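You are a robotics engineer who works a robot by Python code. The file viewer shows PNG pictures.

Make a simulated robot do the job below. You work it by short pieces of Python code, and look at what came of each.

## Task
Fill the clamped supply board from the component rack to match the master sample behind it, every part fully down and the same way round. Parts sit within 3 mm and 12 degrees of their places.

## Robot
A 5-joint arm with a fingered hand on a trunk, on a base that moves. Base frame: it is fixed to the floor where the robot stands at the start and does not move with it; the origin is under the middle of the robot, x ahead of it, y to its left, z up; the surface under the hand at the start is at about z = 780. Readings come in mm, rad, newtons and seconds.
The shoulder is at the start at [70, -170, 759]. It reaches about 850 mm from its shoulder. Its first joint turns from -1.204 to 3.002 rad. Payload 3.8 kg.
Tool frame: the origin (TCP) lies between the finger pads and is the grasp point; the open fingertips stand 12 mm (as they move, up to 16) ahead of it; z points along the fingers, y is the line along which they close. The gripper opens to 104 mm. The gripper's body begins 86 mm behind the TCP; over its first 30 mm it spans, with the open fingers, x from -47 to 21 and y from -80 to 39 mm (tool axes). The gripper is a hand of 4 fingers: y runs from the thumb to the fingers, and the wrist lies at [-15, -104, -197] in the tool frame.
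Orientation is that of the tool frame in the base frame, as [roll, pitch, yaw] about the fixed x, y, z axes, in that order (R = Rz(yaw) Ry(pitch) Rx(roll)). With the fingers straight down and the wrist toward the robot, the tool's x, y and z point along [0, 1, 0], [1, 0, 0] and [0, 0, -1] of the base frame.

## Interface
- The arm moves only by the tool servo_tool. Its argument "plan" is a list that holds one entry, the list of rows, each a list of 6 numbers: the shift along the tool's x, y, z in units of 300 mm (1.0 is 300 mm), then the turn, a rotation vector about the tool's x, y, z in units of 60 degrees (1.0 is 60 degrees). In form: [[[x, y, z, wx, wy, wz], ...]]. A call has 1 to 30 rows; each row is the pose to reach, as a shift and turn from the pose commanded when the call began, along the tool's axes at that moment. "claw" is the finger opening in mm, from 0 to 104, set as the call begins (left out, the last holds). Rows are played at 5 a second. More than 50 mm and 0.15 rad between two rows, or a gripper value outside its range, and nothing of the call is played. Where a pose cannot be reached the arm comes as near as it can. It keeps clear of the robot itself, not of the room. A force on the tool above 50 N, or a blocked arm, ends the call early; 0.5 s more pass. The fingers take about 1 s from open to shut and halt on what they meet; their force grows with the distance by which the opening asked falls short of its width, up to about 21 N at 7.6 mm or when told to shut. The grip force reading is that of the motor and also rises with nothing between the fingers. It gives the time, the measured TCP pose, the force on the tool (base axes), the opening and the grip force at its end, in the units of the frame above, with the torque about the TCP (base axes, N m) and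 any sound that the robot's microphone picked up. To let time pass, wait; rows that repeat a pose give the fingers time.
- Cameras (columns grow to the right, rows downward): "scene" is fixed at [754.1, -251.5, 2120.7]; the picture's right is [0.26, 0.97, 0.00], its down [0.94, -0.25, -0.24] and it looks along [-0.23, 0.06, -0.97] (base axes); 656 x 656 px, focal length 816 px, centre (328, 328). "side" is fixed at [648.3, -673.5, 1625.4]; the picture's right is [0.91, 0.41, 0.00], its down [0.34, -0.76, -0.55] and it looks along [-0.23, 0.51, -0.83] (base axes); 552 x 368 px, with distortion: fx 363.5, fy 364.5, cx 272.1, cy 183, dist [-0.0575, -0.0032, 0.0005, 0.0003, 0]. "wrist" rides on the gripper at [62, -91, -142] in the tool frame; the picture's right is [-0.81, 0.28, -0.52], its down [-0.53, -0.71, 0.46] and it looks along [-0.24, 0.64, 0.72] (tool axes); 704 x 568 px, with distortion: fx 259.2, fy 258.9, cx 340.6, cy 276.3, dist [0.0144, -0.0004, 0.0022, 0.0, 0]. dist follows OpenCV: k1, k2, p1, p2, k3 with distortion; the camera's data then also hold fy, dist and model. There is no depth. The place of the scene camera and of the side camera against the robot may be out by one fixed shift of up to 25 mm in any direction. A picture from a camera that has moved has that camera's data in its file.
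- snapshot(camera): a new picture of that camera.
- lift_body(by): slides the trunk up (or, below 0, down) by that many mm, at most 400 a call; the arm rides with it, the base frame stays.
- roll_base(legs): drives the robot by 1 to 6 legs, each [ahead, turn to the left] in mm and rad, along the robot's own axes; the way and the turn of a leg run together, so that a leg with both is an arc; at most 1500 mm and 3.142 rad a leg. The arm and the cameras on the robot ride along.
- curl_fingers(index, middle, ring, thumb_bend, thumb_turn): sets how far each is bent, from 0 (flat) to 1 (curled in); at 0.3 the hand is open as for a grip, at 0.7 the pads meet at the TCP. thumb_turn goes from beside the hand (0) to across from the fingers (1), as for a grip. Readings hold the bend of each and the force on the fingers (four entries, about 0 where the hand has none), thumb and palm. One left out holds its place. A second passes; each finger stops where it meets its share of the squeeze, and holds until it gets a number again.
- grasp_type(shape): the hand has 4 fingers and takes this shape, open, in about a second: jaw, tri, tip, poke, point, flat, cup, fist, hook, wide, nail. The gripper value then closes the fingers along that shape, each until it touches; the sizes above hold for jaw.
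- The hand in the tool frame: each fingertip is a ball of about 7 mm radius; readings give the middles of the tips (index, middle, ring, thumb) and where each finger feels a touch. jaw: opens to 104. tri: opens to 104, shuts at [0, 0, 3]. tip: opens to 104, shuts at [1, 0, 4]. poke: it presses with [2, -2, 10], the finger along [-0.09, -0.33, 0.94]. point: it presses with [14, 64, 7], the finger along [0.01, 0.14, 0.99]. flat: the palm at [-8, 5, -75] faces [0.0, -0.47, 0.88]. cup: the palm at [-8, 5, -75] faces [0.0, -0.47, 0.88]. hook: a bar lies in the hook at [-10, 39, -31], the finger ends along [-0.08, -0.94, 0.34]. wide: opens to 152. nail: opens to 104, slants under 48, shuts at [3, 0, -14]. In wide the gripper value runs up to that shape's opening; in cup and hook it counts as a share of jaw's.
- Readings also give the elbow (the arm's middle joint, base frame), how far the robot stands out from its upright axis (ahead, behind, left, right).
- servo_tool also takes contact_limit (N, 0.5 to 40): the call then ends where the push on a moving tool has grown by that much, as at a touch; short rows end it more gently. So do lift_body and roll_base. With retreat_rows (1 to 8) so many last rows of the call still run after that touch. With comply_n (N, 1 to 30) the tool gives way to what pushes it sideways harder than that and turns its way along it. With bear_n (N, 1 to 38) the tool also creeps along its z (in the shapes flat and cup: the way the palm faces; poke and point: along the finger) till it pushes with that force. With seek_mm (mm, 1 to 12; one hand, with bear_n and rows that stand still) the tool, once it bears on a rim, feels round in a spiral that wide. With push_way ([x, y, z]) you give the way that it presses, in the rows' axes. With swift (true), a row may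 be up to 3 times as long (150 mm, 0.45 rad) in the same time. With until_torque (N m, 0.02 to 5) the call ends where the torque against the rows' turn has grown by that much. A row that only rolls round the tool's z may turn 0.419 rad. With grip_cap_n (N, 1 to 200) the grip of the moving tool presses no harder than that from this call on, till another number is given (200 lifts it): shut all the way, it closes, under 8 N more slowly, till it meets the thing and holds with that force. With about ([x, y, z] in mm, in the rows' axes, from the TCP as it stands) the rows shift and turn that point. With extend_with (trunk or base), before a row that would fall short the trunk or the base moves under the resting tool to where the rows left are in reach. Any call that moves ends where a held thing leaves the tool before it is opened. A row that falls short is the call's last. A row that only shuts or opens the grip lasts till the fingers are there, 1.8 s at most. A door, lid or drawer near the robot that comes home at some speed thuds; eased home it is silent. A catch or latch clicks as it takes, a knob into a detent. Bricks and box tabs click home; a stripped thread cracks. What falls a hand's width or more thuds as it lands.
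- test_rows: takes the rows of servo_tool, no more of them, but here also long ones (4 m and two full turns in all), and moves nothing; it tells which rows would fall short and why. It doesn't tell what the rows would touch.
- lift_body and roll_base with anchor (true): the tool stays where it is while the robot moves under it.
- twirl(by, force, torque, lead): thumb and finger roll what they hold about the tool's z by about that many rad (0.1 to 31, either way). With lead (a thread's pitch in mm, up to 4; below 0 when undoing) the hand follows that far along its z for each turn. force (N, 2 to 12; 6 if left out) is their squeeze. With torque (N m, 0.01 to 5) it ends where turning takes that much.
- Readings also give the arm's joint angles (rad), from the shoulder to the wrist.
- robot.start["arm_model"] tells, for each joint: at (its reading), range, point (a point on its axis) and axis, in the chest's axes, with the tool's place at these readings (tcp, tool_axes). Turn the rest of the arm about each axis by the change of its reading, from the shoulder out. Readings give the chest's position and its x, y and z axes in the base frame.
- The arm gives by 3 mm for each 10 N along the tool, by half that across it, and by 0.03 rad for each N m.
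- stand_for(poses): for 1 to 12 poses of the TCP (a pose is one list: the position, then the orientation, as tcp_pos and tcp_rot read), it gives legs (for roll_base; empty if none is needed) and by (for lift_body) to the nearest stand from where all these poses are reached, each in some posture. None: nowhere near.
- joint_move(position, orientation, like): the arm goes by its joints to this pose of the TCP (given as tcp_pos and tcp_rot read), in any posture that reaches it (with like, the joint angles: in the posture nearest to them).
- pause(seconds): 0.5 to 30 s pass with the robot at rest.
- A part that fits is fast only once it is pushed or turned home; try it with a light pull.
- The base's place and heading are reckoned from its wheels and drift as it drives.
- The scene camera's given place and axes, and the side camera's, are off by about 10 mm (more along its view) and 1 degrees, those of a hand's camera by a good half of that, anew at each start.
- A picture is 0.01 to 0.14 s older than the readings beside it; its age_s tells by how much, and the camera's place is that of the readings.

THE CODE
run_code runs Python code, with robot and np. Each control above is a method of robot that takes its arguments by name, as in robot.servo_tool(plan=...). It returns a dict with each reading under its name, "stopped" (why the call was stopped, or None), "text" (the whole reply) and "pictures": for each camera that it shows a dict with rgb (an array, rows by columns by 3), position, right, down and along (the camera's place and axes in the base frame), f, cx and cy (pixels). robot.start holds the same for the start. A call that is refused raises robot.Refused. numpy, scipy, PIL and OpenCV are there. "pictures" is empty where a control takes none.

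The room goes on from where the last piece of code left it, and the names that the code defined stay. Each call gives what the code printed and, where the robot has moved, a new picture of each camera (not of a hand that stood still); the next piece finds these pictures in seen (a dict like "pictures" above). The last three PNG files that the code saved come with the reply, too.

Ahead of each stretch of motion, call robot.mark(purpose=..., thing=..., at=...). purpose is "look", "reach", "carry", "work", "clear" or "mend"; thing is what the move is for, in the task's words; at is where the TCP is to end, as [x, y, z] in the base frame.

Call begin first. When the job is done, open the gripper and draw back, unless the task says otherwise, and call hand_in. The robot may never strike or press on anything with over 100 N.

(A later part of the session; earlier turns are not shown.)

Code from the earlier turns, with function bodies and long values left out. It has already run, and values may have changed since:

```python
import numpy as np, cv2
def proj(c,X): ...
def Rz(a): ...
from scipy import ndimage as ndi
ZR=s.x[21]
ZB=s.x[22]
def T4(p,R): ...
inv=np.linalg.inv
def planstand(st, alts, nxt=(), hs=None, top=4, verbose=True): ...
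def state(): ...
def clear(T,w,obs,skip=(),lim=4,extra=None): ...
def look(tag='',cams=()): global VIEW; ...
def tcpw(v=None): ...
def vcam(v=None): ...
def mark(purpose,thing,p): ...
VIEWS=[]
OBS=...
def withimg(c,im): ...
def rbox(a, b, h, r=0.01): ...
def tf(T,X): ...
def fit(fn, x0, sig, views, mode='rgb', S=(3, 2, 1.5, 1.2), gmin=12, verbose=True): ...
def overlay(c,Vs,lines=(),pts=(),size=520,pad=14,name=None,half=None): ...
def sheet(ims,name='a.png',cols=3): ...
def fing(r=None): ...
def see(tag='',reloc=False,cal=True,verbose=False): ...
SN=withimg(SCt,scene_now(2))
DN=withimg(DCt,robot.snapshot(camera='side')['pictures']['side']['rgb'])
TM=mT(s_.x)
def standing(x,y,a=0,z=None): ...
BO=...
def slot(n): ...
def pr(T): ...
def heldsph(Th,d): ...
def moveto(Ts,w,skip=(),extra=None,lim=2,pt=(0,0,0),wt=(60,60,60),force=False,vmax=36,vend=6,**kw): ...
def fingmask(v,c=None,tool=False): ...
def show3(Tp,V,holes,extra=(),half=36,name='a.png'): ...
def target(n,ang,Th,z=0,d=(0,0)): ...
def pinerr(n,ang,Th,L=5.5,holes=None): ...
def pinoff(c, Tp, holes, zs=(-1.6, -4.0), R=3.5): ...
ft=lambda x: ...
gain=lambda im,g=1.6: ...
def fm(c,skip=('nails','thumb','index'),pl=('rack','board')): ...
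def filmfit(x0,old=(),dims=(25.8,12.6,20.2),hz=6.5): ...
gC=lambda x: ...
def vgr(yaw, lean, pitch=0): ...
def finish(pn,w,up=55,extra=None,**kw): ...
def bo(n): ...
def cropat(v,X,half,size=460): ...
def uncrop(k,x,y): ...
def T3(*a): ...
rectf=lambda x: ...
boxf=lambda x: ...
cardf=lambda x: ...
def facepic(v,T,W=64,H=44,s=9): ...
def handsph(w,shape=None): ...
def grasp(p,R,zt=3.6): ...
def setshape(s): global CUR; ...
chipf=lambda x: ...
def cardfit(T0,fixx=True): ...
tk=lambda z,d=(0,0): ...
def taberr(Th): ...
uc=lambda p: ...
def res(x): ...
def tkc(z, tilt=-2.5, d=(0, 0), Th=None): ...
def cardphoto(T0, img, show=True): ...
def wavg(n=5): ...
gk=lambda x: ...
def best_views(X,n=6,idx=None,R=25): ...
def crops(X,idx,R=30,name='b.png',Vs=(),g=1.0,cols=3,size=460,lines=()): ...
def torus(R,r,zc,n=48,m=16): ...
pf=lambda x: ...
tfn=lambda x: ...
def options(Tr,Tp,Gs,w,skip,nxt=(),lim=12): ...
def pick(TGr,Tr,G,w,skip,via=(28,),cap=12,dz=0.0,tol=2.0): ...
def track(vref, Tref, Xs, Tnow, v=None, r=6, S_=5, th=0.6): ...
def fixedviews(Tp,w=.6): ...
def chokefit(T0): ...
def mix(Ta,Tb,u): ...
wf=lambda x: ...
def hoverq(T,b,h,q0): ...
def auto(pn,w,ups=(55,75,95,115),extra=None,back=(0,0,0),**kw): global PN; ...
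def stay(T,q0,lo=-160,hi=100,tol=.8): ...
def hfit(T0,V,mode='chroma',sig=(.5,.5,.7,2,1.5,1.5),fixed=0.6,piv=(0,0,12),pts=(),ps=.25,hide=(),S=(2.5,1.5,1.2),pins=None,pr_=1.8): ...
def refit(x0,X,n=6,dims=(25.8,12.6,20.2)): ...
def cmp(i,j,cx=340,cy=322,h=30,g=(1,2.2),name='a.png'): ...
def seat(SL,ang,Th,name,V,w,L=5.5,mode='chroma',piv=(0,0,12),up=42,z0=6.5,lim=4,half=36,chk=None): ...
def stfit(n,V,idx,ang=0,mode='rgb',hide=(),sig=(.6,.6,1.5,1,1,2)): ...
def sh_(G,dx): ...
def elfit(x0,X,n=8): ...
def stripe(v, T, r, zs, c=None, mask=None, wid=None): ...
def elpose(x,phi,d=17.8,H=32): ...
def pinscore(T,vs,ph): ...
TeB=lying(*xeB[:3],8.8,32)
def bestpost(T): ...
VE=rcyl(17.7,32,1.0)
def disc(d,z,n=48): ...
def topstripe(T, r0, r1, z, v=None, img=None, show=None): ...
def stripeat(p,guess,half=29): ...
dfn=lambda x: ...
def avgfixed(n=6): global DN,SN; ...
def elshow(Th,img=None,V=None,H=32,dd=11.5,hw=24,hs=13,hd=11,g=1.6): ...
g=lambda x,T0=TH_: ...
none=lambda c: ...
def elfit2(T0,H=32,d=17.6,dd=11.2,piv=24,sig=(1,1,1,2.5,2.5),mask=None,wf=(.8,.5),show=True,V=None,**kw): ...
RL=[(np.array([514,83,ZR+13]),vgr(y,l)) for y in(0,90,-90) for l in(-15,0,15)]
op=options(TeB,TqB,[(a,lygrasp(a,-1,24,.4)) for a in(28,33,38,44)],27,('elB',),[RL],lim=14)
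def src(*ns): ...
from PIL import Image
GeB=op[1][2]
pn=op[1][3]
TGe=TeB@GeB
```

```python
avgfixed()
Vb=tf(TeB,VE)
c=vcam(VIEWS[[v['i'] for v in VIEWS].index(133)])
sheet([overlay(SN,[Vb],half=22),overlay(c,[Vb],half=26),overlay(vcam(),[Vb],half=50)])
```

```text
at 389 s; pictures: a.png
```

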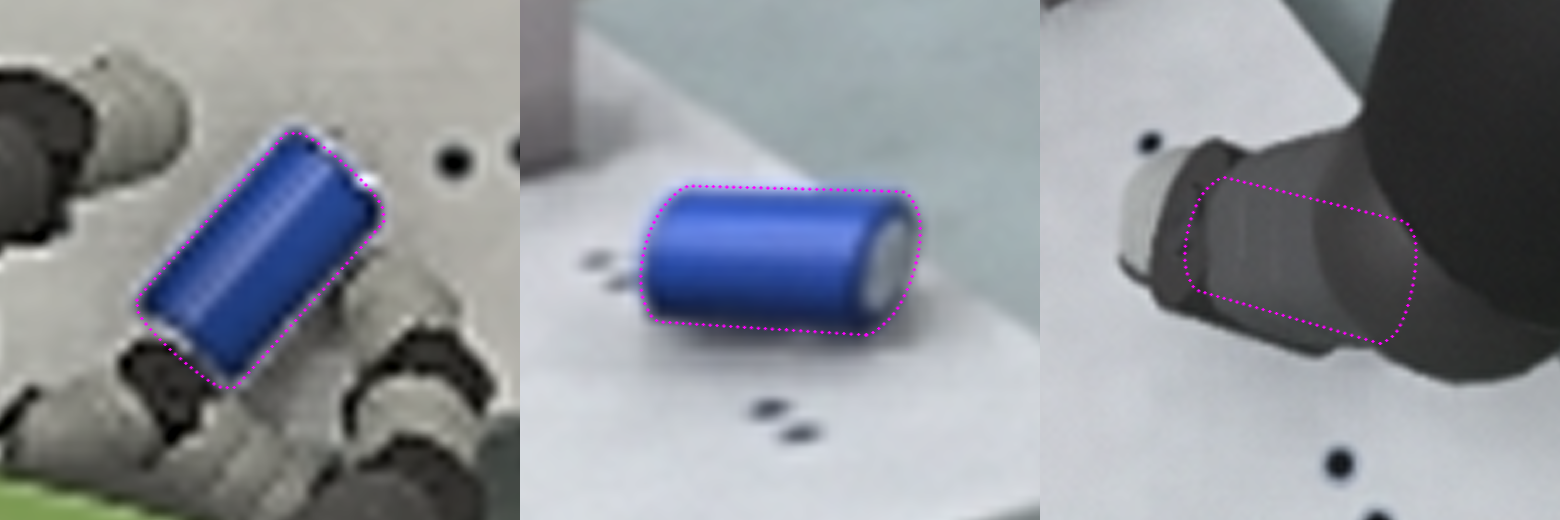

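```python
pick(TGe,TeB,GeB,27,skip=('elB',),via=(24,))
Tw=tcpw(); avgfixed()
sheet([overlay(SN,[tf(TeB,VE)],half=22),overlay(withimg(vcam(),gain(wavg(3),1.4)),[tf(TeB,VE)],half=45),overlay(DN,[tf(TeB,VE)],half=18)])
```

```text
near {}
goal err [-0. -0.  0.] deg [-0.  -0.1 -0.1] q [-0.66  1.35  0.71  1.03  2.24]
t=392.2 stop=None tcp [603.2 -24.2 840.1] F [-0.6, 0.4, 0.5] w 27.7 g 0.2 h 1183.3 q [-0.66  1.35  0.7   1.04  2.24] []
  ff [0.0, 0.0, 0.0, 0.0, 0.0, 0.0] tips [0.7, 20.1, 4.1] [-0.5, -21.1, 3.1] touch None meanF None
view 135 10 holes; tcp [602.14 -24.47 839.2 ]
grasp off [ 0.22 -0.85  0.77] [-0.3 -0.1  0. ]
t=394.1 stop=None tcp [602.5 -24.6 839.6] F [0.0, 0.4, 0.1] w 13.7 g 5.6 h 1183.3 q [-0.66  1.35  0.7   1.04  2.24] []
  ff [4.8, 0.0, 0.0, 0.0, 4.7, 0.1] tips [0.8, 14.8, 3.9] [0.6, -14.2, 3.0] touch [[0.5, 10.1, 4.2], None, None, [0.7, -8.6, 2.9]] meanF [0.05, 0.06, 0.39]
view 136 11 holes; tcp [601.67 -24.63 838.7 ]
tips [[611.0, -12.7, 9.9], [589.1, -31.7, 10.5]]
at 394 s; pictures: scene, wrist, side, a.png
```

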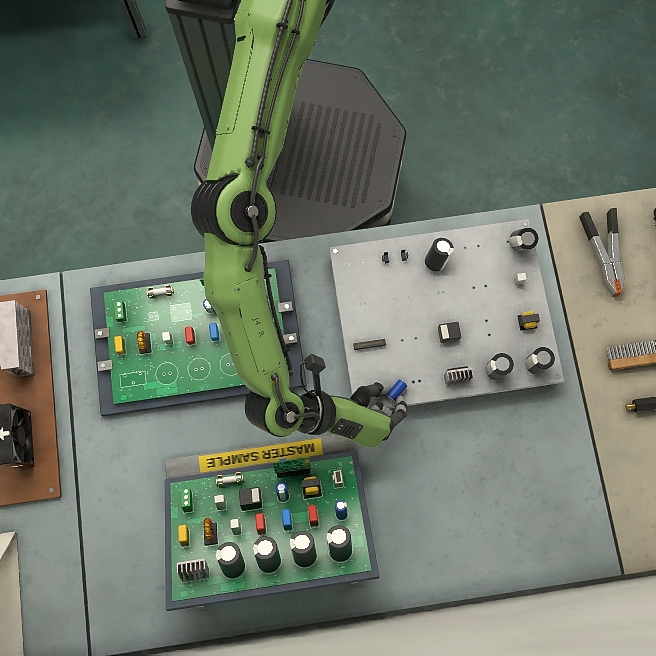

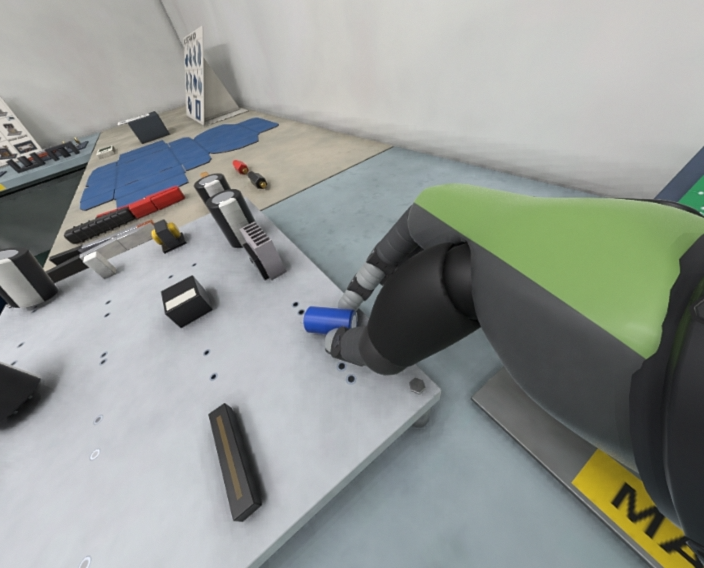

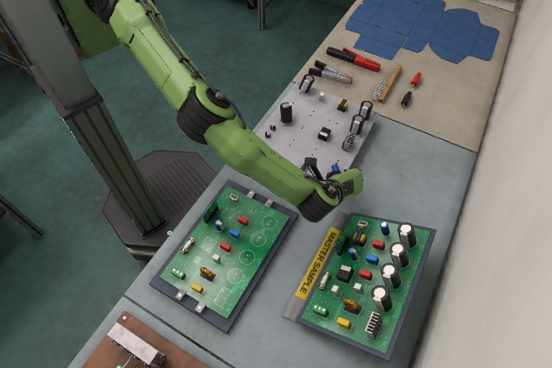

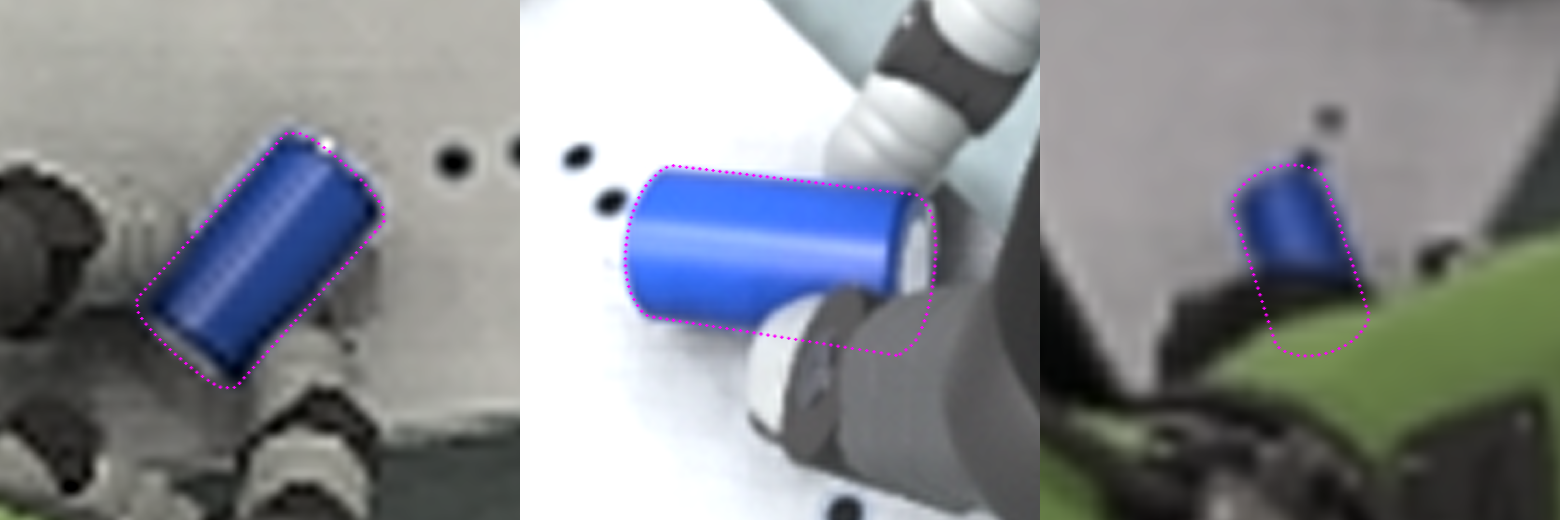

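```python
Tr=TeB@T4([0,0,0],Rz(np.radians(168)))
TH_=inv(tcpw())@Tr; print(TH_.round(2))
OBS.pop('elB',None); HS_=heldsph(TH_,(18,18,32))
Tt=target('el2',90,TH_,0); print(Tt.round(2)); print(fm(clear(Tt,27,OBS,lim=10)))
pl=planstand(state(),[pr(Tt)],[RL],top=5)
```

```text
[[-0.15  0.68 -0.72 17.07]
 [ 0.98  0.21 -0.    0.72]
 [ 0.15 -0.7  -0.7  21.3 ]
 [ 0.    0.    0.    1.  ]]
[[  -0.68   -0.21    0.7   449.09]
 [  -0.15    0.98    0.15 -213.32]
 [  -0.72   -0.     -0.7   827.54]
 [   0.      0.      0.      1.  ]]
[(6.0, 'thumb', 'B_red2')]
c=6.76 alt0 leg -219,-0.2 base -197,-299,70 h 1423 q [-0.43  0.75  1.01  0.32 -0.19] k 2.8 kz 1.8 e 0.00 detour 56
c=6.78 alt0 leg -309,4.1 base -217,-387,74 h 1383 q [-0.4   0.83  1.15  0.12 -0.08] k 2.7 kz 1.3 e 0.00 detour 105
c=7.36 alt0 leg -96,-3.7 base -157,-182,66 h 1463 q [-0.46  0.67  0.76  0.64 -0.3 ] k 3.4 kz 2.7 e 0.00 detour 34
c=7.54 alt0 leg -380,12.1 base -214,-461,82 h 1423 q [-0.23  0.73  0.87  0.19 -0.14] k 2.4 kz 1.1 e 0.00 detour 60
c=7.63 alt0 leg -427,14.1 base -218,-508,84 h 1383 q [-0.27  0.81  1.03  0.02 -0.04] k 2.2 kz 0.7 e 0.00 detour 100
at 394 s; pictures: none, as the robot has not moved
```

```python
mark('carry','small electrolytic capacitor',Tt[:3,3])
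auto(pl[0],14,extra=HS_,back=(0,0,45)); fing()
avgfixed(); elshow(TH_,wavg(3))
```

```text
rows 17 dh 240 arm path ({}, (170, 'rack')) min sv 0.36 drive ({('held', 'rsock'): 13.7}, (147, 'B_card'), -121) end [ 449. -213.  882.] []
rows 17 dh 240 arm path ({}, (195, 'rack')) min sv 0.38 drive ({}, (174, 'B_card'), -121) end [ 449. -213.  902.] []
t=397.4 stop=None tcp [ 601.9  -24.9 1077.9] F [0.3, 0.0, -0.6] w 13.7 g 5.8 h 1424.6 q [-0.66  1.35  0.71  1.04  2.24] []
t=401.2 stop=None tcp [524.7  -3.6 905.7] F [-0.3, 0.6, -0.1] w 15.0 g 4.8 h 1427.1 q [-0.7   1.06  1.29  0.3   0.12] []
t=403.2 stop=None tcp [ 451.  -207.8  905.9] F [-0.2, 0.2, -0.3] w 15.0 g 5.2 h 1426.3 q [-0.7   1.06  1.29  0.29  0.11] []
base [-196.6 -297.5] 69.96
relocate score 8.6/11 shift [-1.75  2.5 ] deg 0.0
view 137 32 holes; tcp [ 452.68 -209.98  906.39]
stand [-195. -300.] 70.0 planned [-197. -299.] 69.6
residual [-0.   0.1  0.1]
  ff [4.2, 0.1, 0.0, 0.1, 4.1, 0.0] tips [0.1, 13.9, 3.9] [0.6, -14.2, 3.0] touch [[1.3, 8.4, 3.6], None, None, [0.1, -8.0, 3.2]] meanF None
at 403 s; pictures: scene, wrist, side, a.png
```

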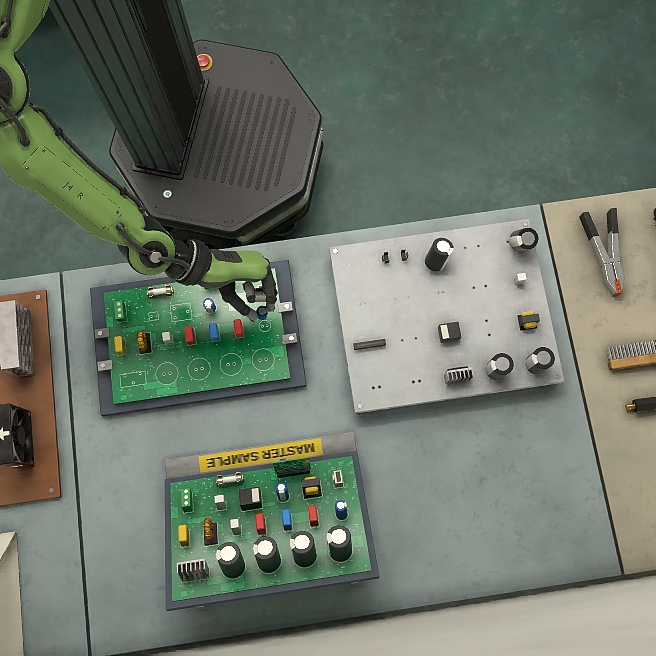

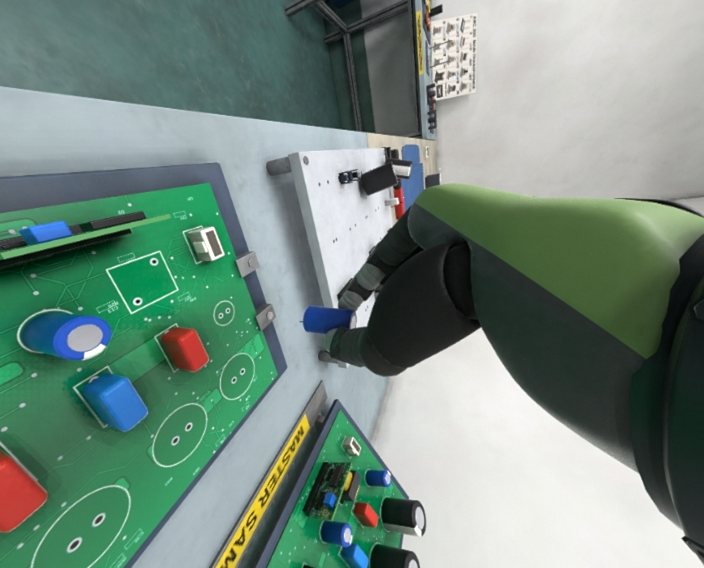

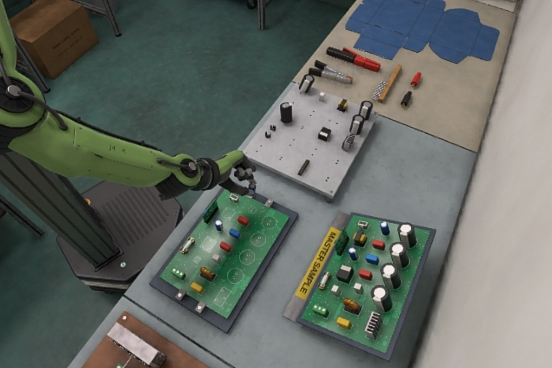

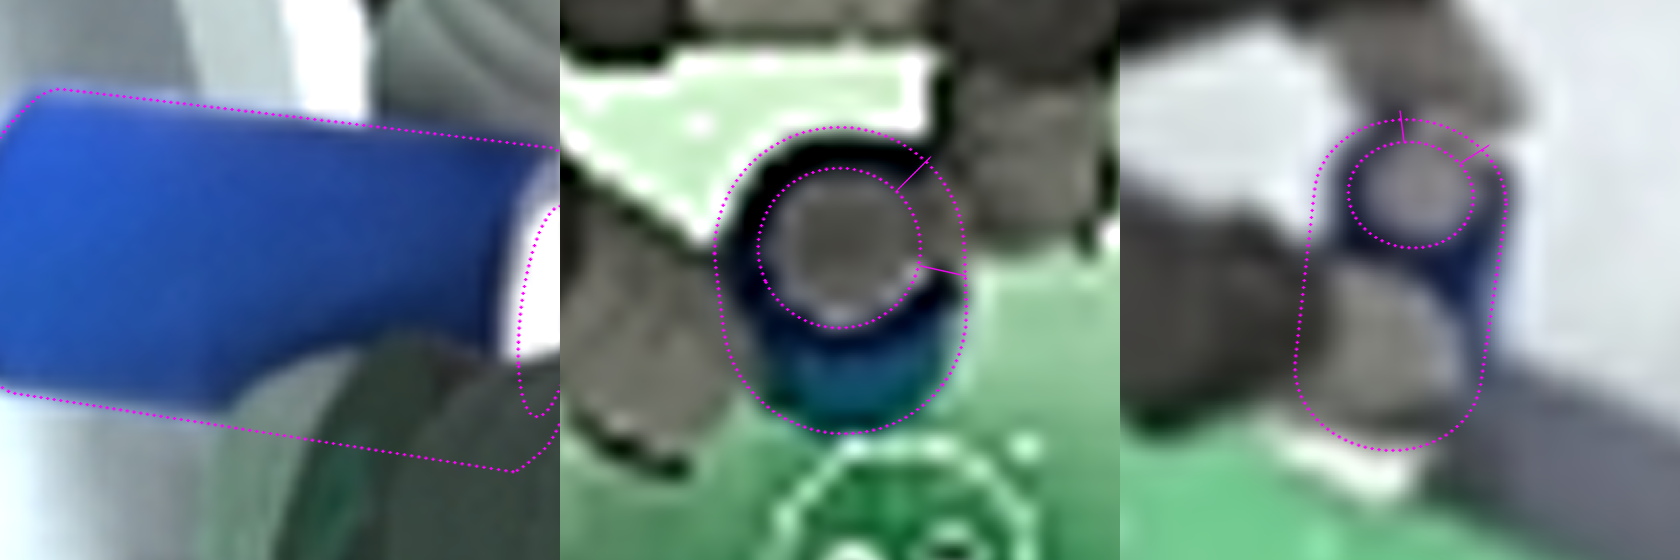

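```python
H2=[(3.75,0),(-3.75,0)]
T1=hfit(TH_,VE,mode='chroma',piv=(0,0,24),sig=(.7,.7,1,2.5,2.5,.01))
wi=wavg(4); c=withimg(vcam(),gain(wi,1.3)); Tp=tcpw()@T1
L=[tf(Tp,[[x,y,0],[x,y,-5]]) for x,y in H2]
sheet([overlay(c,[tf(Tp,VE),tf(Tp,disc(11.2,32))],lines=L,half=36,size=700),overlay(withimg(SN,gain(SN['rgb'],1.6)),[tf(Tp,VE),tf(Tp,disc(11.2,32))],half=12,size=700)],cols=2)
print(pinoff(withimg(vcam(),wi),Tp,H2,R=2.5))
# stripe on the top as seen by the scene camera
im=SN['rgb'].astype(float); ph=np.radians(np.arange(360.)); p=0
for r in np.linspace(6.6,7.8,4):
    u=proj(SN,tf(Tp,np.c_[r*np.cos(ph),r*np.sin(ph),np.full(360,32)])); p=p+ndi.map_coordinates(im[...,0],[u[:,1],u[:,0]],order=3)/4
print(np.roll(p,70)[:140:5].round()); print(stripeat(p,0))
```

```text
fit [ 0.21 -0.08 -0.32  0.52  0.67 -0.  ] +- [0.34 0.31 0.2  0.98 1.04 0.01] n 294 med 0.01
[([3.75, 0, np.float64(-2.8)], array([ 0.129, -0.992]), array([307.029, 311.405]), np.float64(2.4999999999999716), np.float32(3.7109807)), ([-3.75, 0, np.float64(-2.8)], array([ 0.139, -0.99 ]), array([302.18 , 321.403]), np.float64(-0.10000000000001918), np.float32(69.50114))]
[-0.  3.  3. -3. -5.  1.  8. 16. 33. 56. 73. 79. 76. 71. 66. 61. 59. 62. 60. 45. 22.  5. -4. -7. -8. -5. -2.  1.]
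(2.0, 359.0, 27, 26)
at 403 s; pictures: a.png
```

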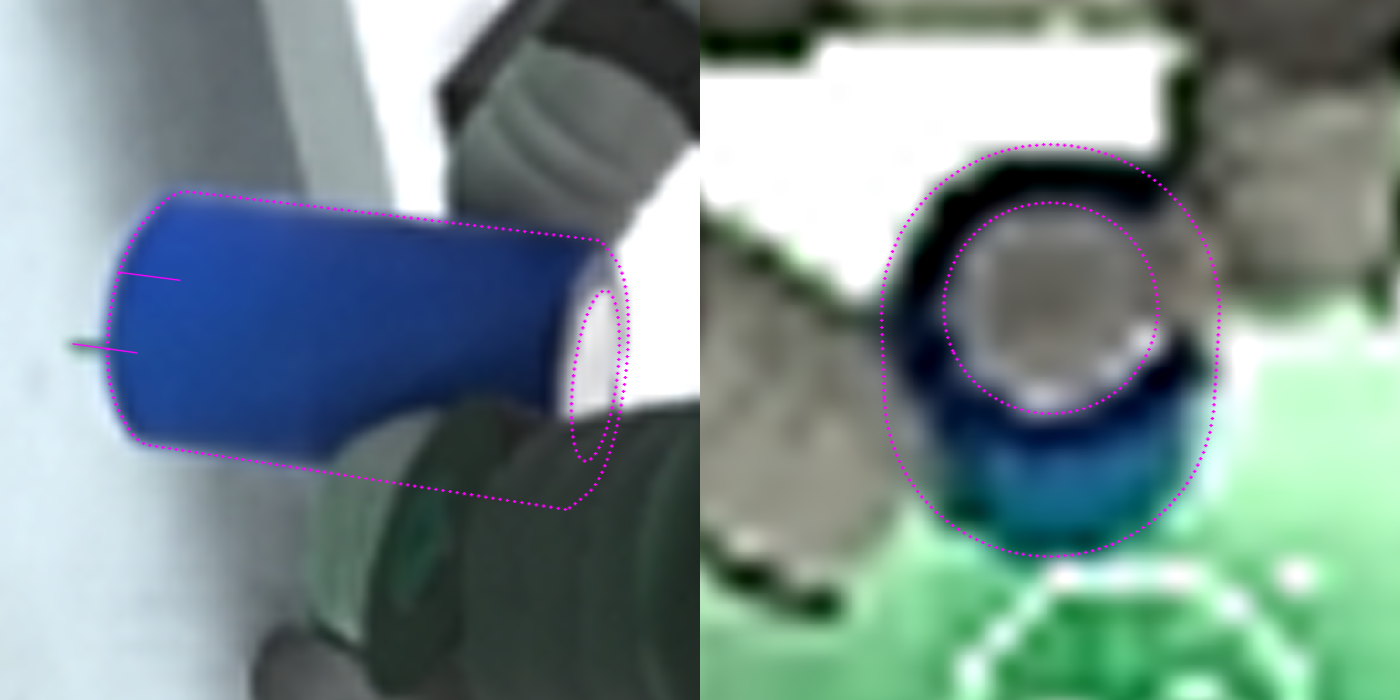

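```python
TH_=T1; PP=TH_[:3,3].copy(); HS_=heldsph(TH_,(18,18,32))
moveto([target('el2',90,TH_,28),target('el2',90,TH_,8.5)],15,pt=PP,skip=('board',))
see('el2 hover'); avgfixed()
T1=hfit(TH_,VE,mode='chroma',piv=(0,0,24),sig=(.4,.4,.6,1.5,1.5,.01),pins=H2)
print(pinerr('el2',90,T1)); show3(tcpw()@T1,VE,H2)
```

```text
ori err [-0.6  1.2  1. ] near {}
t=404.9 stop=None tcp [ 451.8 -213.3  836. ] F [0.6, 0.3, 0.4] w 15.0 g 5.0 h 1425.4 q [-0.46  0.78  1.04  0.33 -0.16] []
view 138 21 holes; tcp [ 450.13 -213.19  835.88]
pins [(0.4, 2), (-0.2, 20)]
fit [-0.06  0.01  0.12 -0.02  0.09 -0.  ] +- [0.24 0.23 0.19 0.89 0.92 0.01] n 302 med 0.01
pin tips vs holes [[0.28, 0.04, 2.55], [0.41, 0.04, 2.63]] tilt/yaw [-0.6  1.3  1. ]
[[0.282 0.035 2.554]
 [0.412 0.037 2.631]]
at 405 s; pictures: scene, wrist, side, a.png
```

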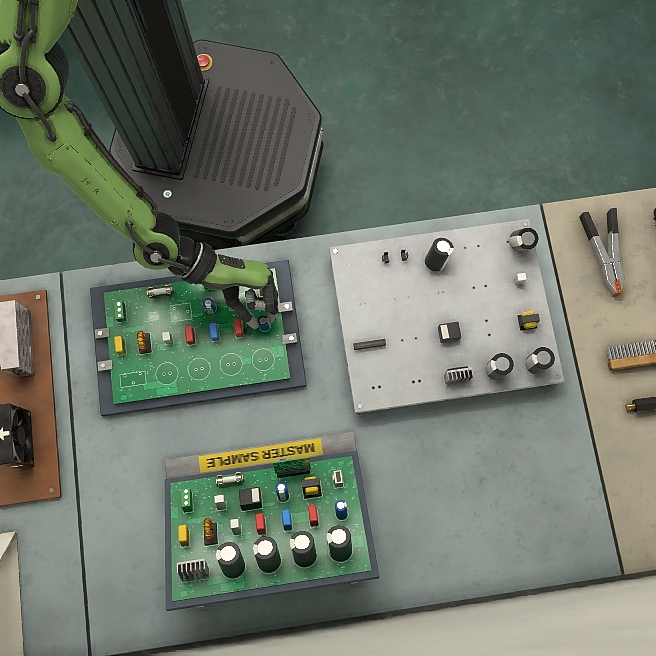

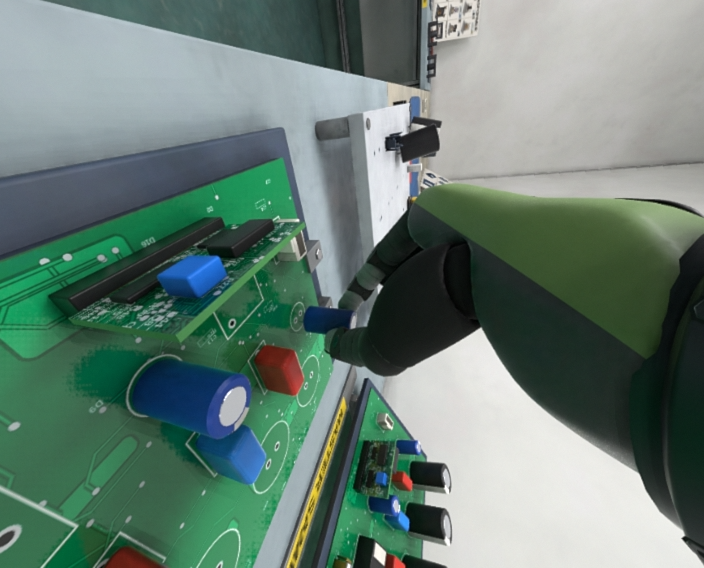

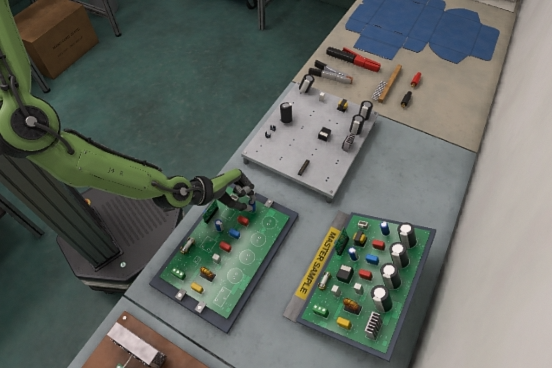

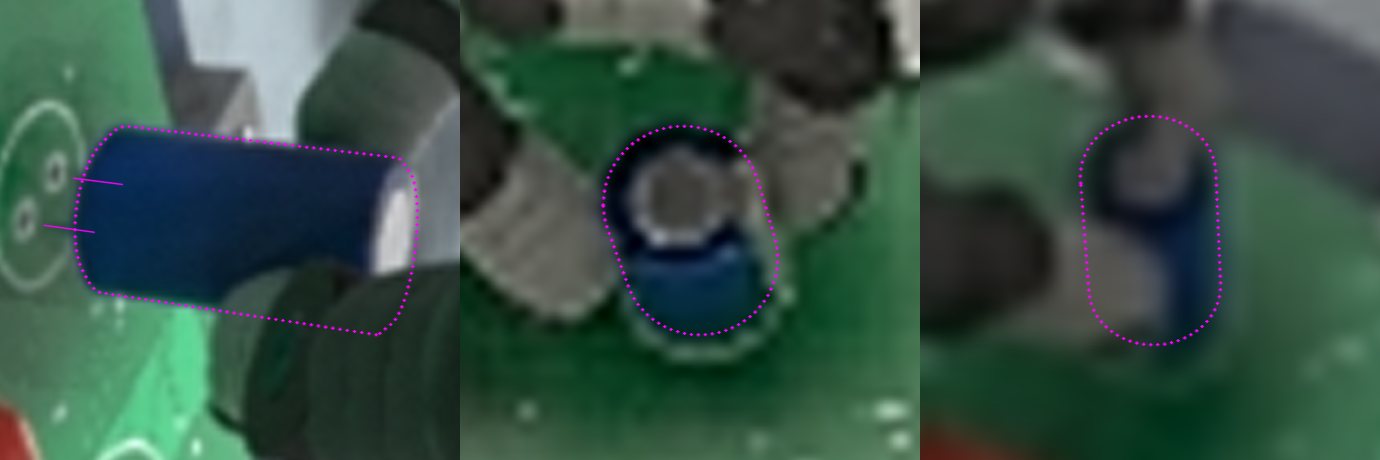

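```python
TH_=T1
r=seat('el2',90,TH_,'small electrolytic capacitor',VE,26,L=5.2,piv=(0,0,24),lim=3.5,half=30)
```

```text
t=408.3 stop=stopped in row 13: the force on the tool changed by as much as was asked; the commanded pose now lies on the row's line, as far along as the tool got tcp [ 449.7 -211.9  827.1] F [-0.3, 0.1, 3.0] w 13.8 g 12.2 h 1425.4 q [-0.42  0.74  0.99  0.34 -0.19] [('stopped in row 13', "the force on the tool changed by as much as was asked; the commanded pose now lies on the row's line, as far along as the tool got")]
  ff [10.3, 0.0, 0.0, 0.0, 11.0, 0.1] tips [1.3, 13.1, 4.5] [-0.7, -14.0, 3.1] touch [[0.7, 9.7, 3.3], None, None, [-0.7, -8.8, 3.2]] meanF None
view 139 12 holes; tcp [ 449.47 -212.32  826.92]
fit [-0.18 -0.26  1.11 -0.12  0.17 -0.13] +- [0.34 0.32 0.25 1.21 1.13 1.49] n 289 med 0.02
pin tips vs holes [[0.41, 0.81, 0.25], [0.4, 0.81, 0.31]] tilt/yaw [-0.5  0.7 -0.1]
t=410.5 stop=None tcp [ 449.6 -211.1  869.2] F [-0.3, 0.9, -0.2] w 27.9 g 0.2 h 1425.4 q [-0.58  0.9   1.22  0.23 -0.01] []
view 140 23 holes; tcp [ 449.67 -211.08  869.37]
fit [ 0.37  0.66 -1.34  0.63 -0.58  1.22] +- [0.19 0.2  0.2  0.53 0.55 1.9 ] n 341 med 0.03
at 410 s; pictures: scene, wrist, side, a.png
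```

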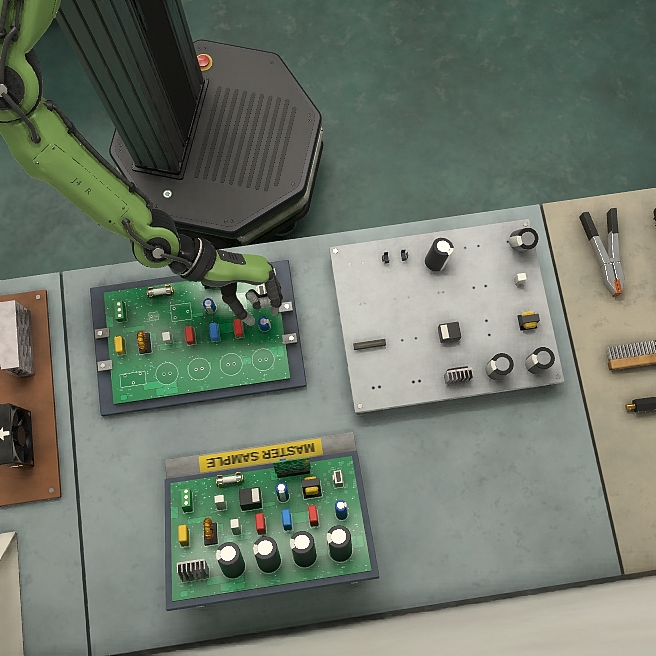

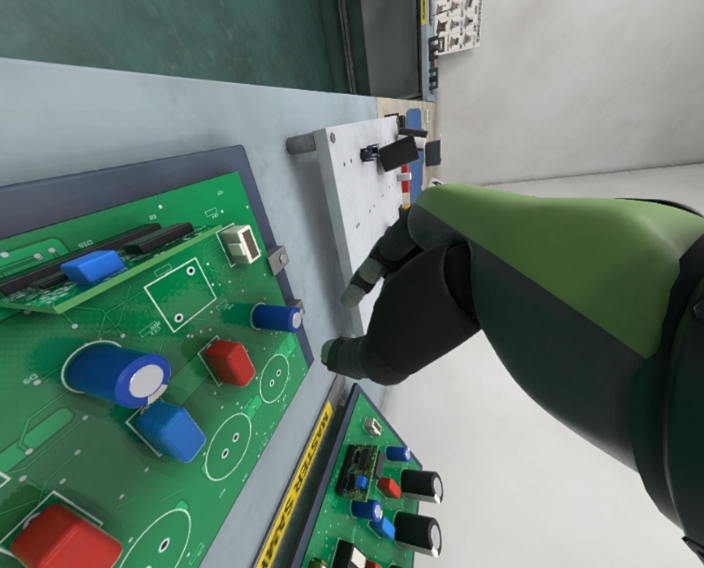

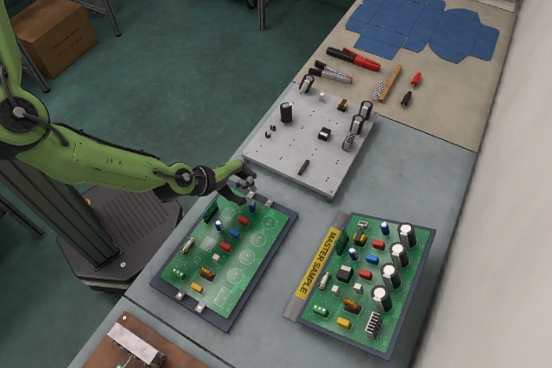

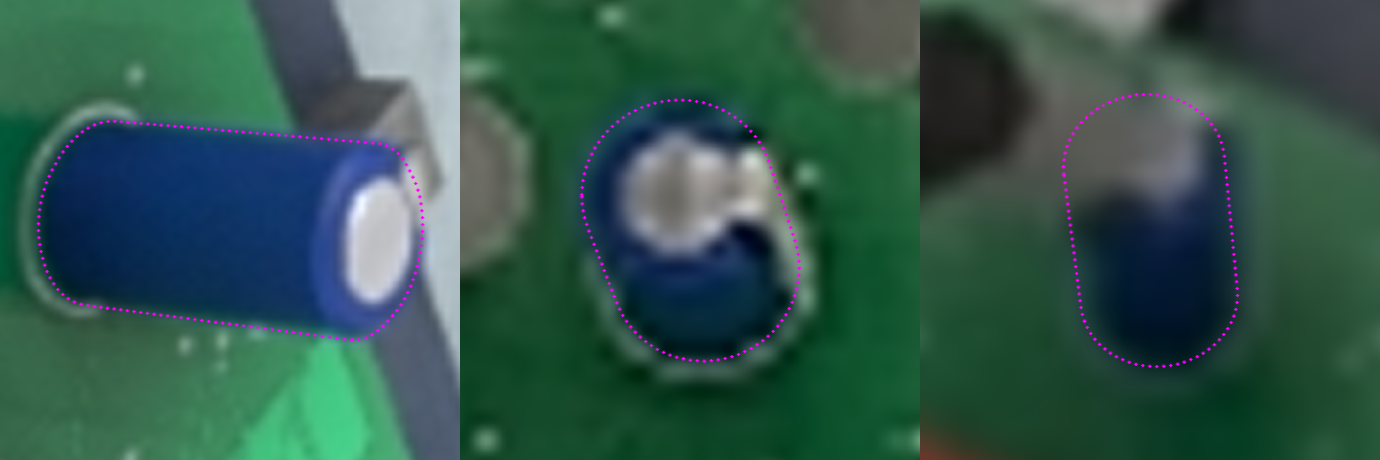

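```python
stfit('el1',VE,[137,138,140],0,mode='chroma')
X=np.array([514.3,83.8,ZR+10]); idx=best_views(X,6); print(idx)
VR=rbox(26,30,20,1.0)
crops(X,idx,R=28,Vs=[tf(standing(514.3,83.8,0,ZR),VR)],g=1.6,name='a.png')
Xm=tf(TM@standing(*slot('relay'),0,0),[0,0,10])[0]; idm=best_views(Xm,3); print(idm)
crops(Xm,idm,R=28,Vs=[tf(TM@standing(*slot('relay'),0,0),VR)],g=1.6,name='b.png')
```

```text
el1 fit [ 0.06 -0.26  0.22 -0.18  0.2   1.32] +- [0.04 0.02 0.05 0.07 0.1  1.41] n 730 med 0.09
[61, 73, 119, 62, 71, 83]
[105, 124, 79]
at 410 s; pictures: a.png, b.png
```

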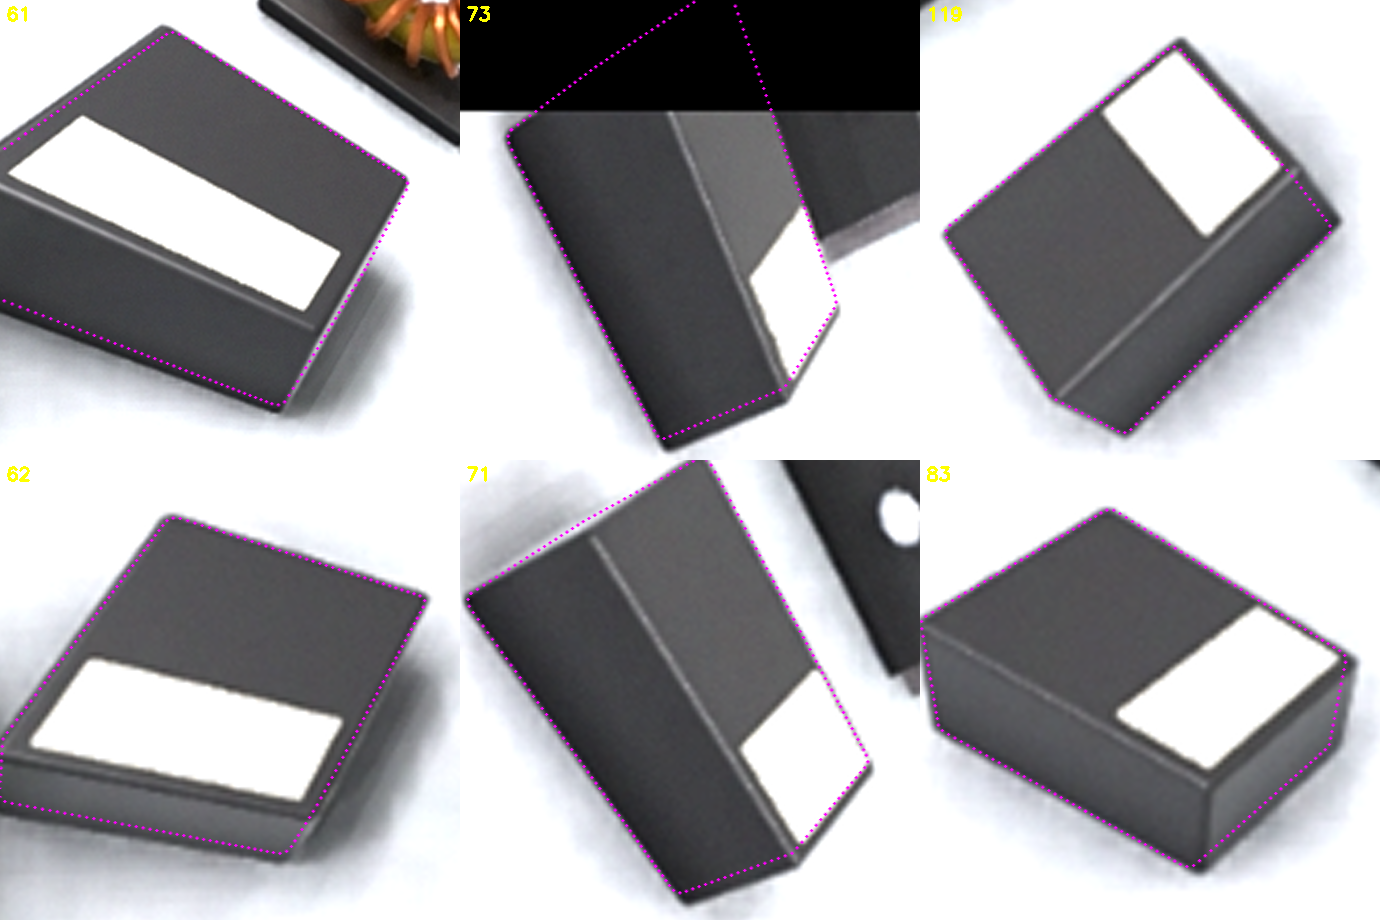

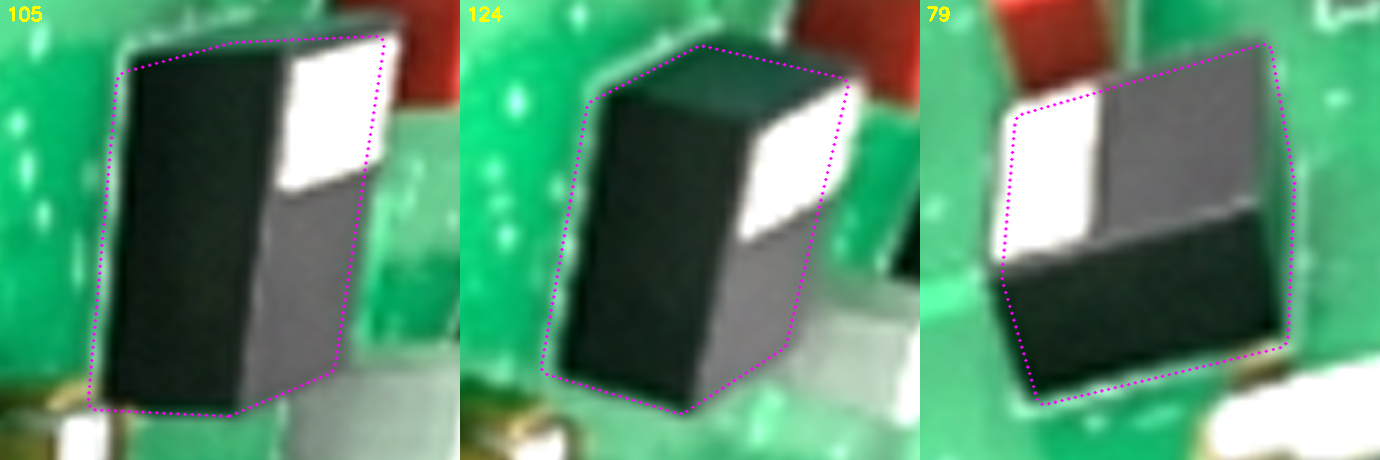

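```python
def VI(i): return VIEWS[[v['i'] for v in VIEWS].index(i)]
def vws(idx): return [(vcam(VI(i)),fingmask(VI(i)),1) for i in idx]
x=fit(lambda x:[tf(standing(x[0],x[1],x[2],ZR),rbox(x[3],x[4],x[5],.8))],[514.3,83.3,0,26,31,20],[2,2,3,2,2,2],vws([61,119,62,83,134,136,71]),S=(3,2,1.5))
VR=rbox(x[3],x[4],x[5],.8); TRr=standing(x[0],x[1],x[2]+180,ZR); DR=x[3:6].copy()
crops([514,83,ZR+10],[61,119,62,83,134,136],R=30,Vs=[tf(TRr,VR)],g=1.4,name='a.png')
print(TRr.round(2)); print(OBS['relay']); print({k:OBS[k] for k in ['B_red1','B_blue','B_el1','B_whB','B_conn','B_red2','B_card','fuseB']})
```

```text
fit [514.23  83.24   0.78  26.44  31.51  20.05] +- [0.01 0.01 0.04 0.02 0.02 0.02] n 1395 med 0.1
[[ -1.     0.01   0.   514.23]
 [ -0.01  -1.     0.    83.24]
 [  0.     0.     1.   826.51]
 [  0.     0.     0.     1.  ]]
('b', array([[  1.   ,  -0.   ,   0.   , 514.3  ],
       [  0.   ,   1.   ,   0.   ,  83.8  ],
       [  0.   ,   0.   ,   1.   , 826.782],
       [  0.   ,   0.   ,   0.   ,   1.   ]]), array([26., 30., 20.]))
{'B_red1': ('b', array([[   1.   ,   -0.   ,    0.   ,  452.785],
       [   0.   ,    1.   ,    0.   , -335.197],
       [   0.   ,    0.   ,    1.   ,  800.556],
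       [   0.   ,    0.   ,    0.   ,    1.   ]]), array([26., 13., 20.])), 'B_blue': ('b', array([[   1.   ,   -0.   ,    0.   ,  452.542],
       [   0.   ,    1.   ,    0.   , -295.059],
       [   0.   ,    0.   ,    1.   ,  800.476],
       [   0.   ,    0.   ,    0.   ,    1.   ]]), array([26., 13., 20.])), 'B_el1': ('c', array([[   1.   ,   -0.   ,    0.   ,  408.642],
       [   0.   ,    1.   ,    0.   , -297.227],
       [   0.   ,    0.   ,    1.   ,  800.415],
       [   0.   ,    0.   ,    0.   ,    1.   ]]), array([18., 18., 32.])), 'B_whB': ('b', array([[   1.   ,   -0.   ,    0.   ,  452.857],
       [   0.   ,    1.   ,    0.   , -372.131],
       [   0.   ,    0.   ,    1.   ,  800.48 ],
       [   0.   ,    0.   ,    0.   ,    1.   ]]), array([12.5, 12.5, 25. ])), 'B_conn': ('b', array([[   1.   ,   -0.   ,    0.   ,  395.226],
       [   0.   ,    1.   ,    0.   , -209.319],
       [   0.   ,    0.   ,    1.   ,  800.407],
       [   0.   ,    0.   ,    0.   ,    1.   ]]), array([22., 15., 16.])), 'B_red2': ('b', array([[   1.   ,   -0.   ,    0.   ,  452.617],
       [   0.   ,    1.   ,    0.   , -254.958],
       [   0.   ,    0.   ,    1.   ,  800.503],
       [   0.   ,    0.   ,    0.   ,    1.   ]]), array([26., 13., 20.])), 'B_card': ('b', array([[   1.   ,    0.   ,    0.   ,  367.5  ],
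       [   0.   ,    1.   ,    0.   , -277.35 ],
       [   0.   ,    0.   ,    1.   ,  800.531],
       [   0.   ,    0.   ,    0.   ,    1.   ]]), array([ 8.4, 56. , 43. ])), 'fuseB': ('b', array([[   0.   ,   -1.   ,    0.   ,  370.8  ],
       [   1.   ,    0.   ,    0.   , -377.8  ],
       [   0.   ,    0.   ,    1.   ,  801.038],
       [   0.   ,    0.   ,    0.   ,    1.   ]]), array([45., 16., 15.]))}
at 410 s; pictures: a.png
```

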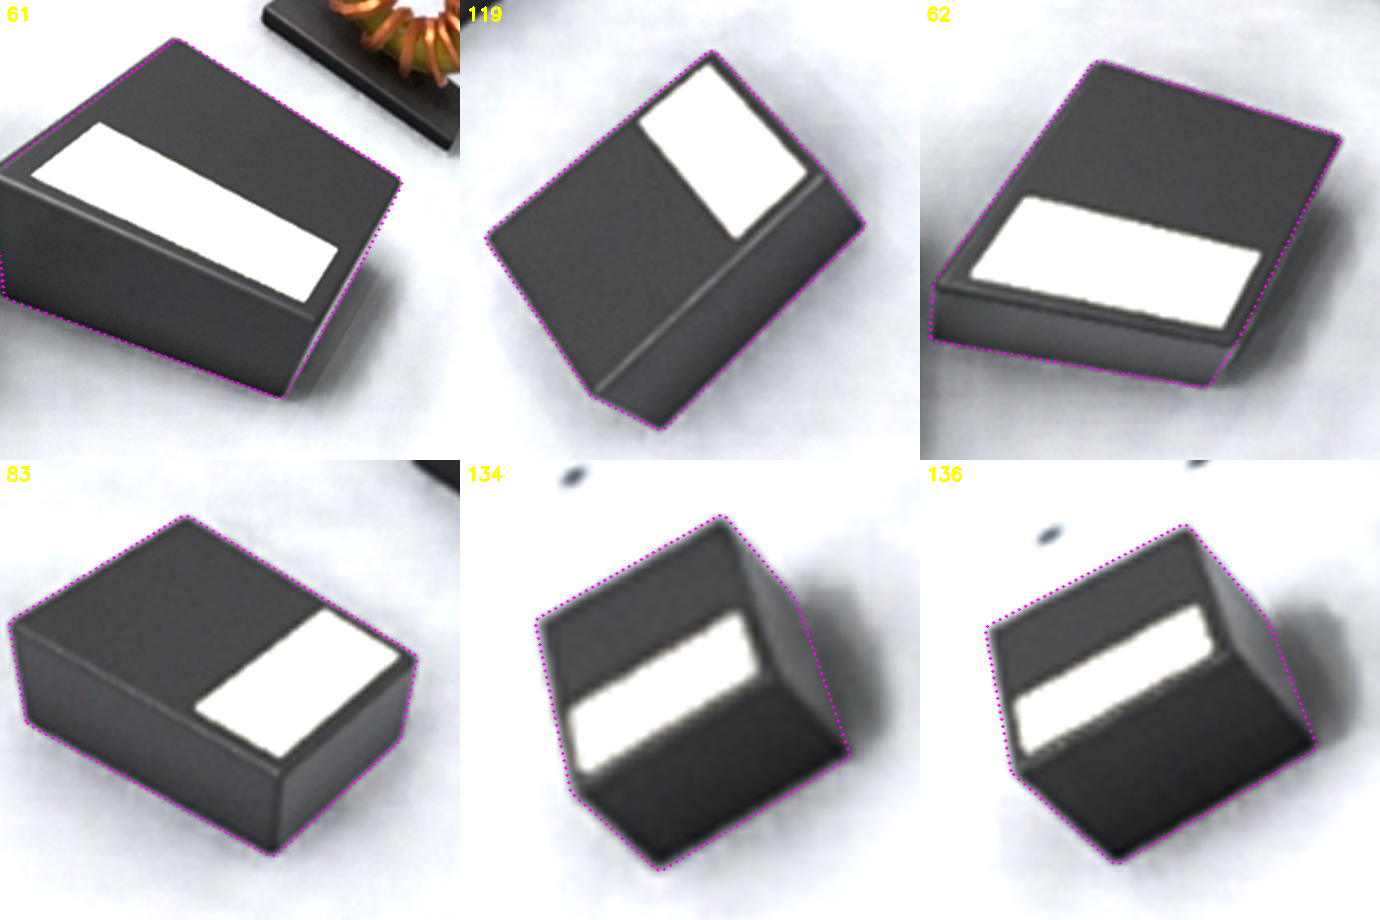

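```python
OBS['relay']=('b',TRr,DR); BO['relay']=('b',standing(*slot('relay'),0,ZB),DR)
print(vgr(0,0).round(2))
TRp=standing(*slot('relay'),0,ZB)
TL=[pr(standing(513,213,0,ZR)@grasp([0,0,22],vgr(y,l))) for y in (0,90,180,270) for l in (-15,0,15)]
res={}
for w,ys in ((35,(0,180)),(40,(90,270))):
    Gs=[((y,l,p),grasp([0,0,13.5],vgr(y,l,p))) for y in ys for l in (-15,0,15) for p in (0,15)]
    res[w]=options(TRr,TRp,Gs,w,('relay',),nxt=[TL])
```

```text
[[ 0.  1.  0.]
 [ 1.  0.  0.]
 [ 0.  0. -1.]]
(0, -15, 0) blocked [] [(-0.2, 'thumb', 'fuseB'), (0.1, 'index', 'B_red1')]
(0, -15, 15) blocked [(2.3, 'thumb', 'sink')] [(-3.6, 'thumb', 'fuseB'), (1.6, 'nails', 'B_red1')]
(0, 0, 0) blocked [] [(-1.2, 'index', 'B_red1'), (1.1, 'thumb', 'fuseB')]
(0, 0, 15) blocked [(2.5, 'thumb', 'sink')] [(-0.7, 'thumb', 'fuseB'), (2.3, 'index', 'B_red1')]
(0, 15, 0) blocked [] [(-3.0, 'index', 'B_red1'), (2.3, 'thumb', 'fuseB')]
(0, 15, 15) c=15.82 leg 324,-18 h 1025 [-0.85  2.28  1.25  1.66  0.35] [(2.1, 'thumb', 'sink')] [(1.7, 'index', 'B_red1'), (1.7, 'thumb', 'fuseB'), (4.0, 'nails', 'B_red1')]
(180, -15, 0) blocked [] [(-4.0, 'thumb', 'B_red1'), (2.7, 'index', 'fuseB')]
(180, -15, 15) blocked [] [(-8.0, 'thumb', 'B_red1'), (2.6, 'nails', 'fuseB')]
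(180, 0, 0) blocked [] [(-1.9, 'thumb', 'B_red1'), (1.4, 'index', 'fuseB')]
(180, 0, 15) blocked [] [(-4.0, 'thumb', 'B_red1'), (4.1, 'index', 'fuseB')]
(180, 15, 0) blocked [] [(-0.1, 'thumb', 'B_red1'), (-0.0, 'index', 'fuseB')]
(180, 15, 15) blocked [] [(-0.6, 'thumb', 'B_red1'), (2.0, 'thumb', 'B_whB')]
(90, -15, 0) blocked [] [(-1.9, 'index', 'B_el1'), (9.4, 'nails', 'B_el1')]
(90, -15, 15) c=15.00 leg 351,6 h 1425 [ 0.02  0.61  0.94 -1.74  2.67] [] [(5.2, 'index', 'B_el1'), (7.2, 'thumb', 'B_choke'), (8.5, 'nails', 'B_el1')]
(90, 0, 0) blocked [] [(-2.0, 'index', 'B_el1'), (9.5, 'nails', 'B_el1')]
(90, 0, 15) c=15.76 leg 364,-0 h 1425 [ 0.21  0.56  0.8  -1.81  2.42] [] [(5.2, 'index', 'B_el1'), (8.7, 'nails', 'B_el1')]
(90, 15, 0) blocked [] [(-0.9, 'index', 'B_el1'), (9.4, 'nails', 'B_el1')]
(90, 15, 15) c=15.49 leg 404,-6 h 1425 [ 0.33  0.51  0.66 -1.88  2.22] [] [(5.3, 'index', 'B_el1'), (8.5, 'nails', 'B_el1')]
(270, -15, 0) blocked [] [(-2.8, 'thumb', 'B_el1'), (9.4, 'nails', 'B_el1')]
(270, -15, 15) blocked [] [(-9.0, 'thumb', 'B_el1'), (11.4, 'thumb', 'B_card')]
(270, 0, 0) blocked [] [(-3.5, 'thumb', 'B_el1'), (9.5, 'nails', 'B_el1')]
(270, 0, 15) blocked [] [(-10.9, 'thumb', 'B_el1')]
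(270, 15, 0) blocked [] [(-2.8, 'thumb', 'B_el1'), (9.4, 'nails', 'B_el1')]
(270, 15, 15) blocked [] [(-9.0, 'thumb', 'B_el1')]
at 410 s; pictures: none, as the robot has not moved
```

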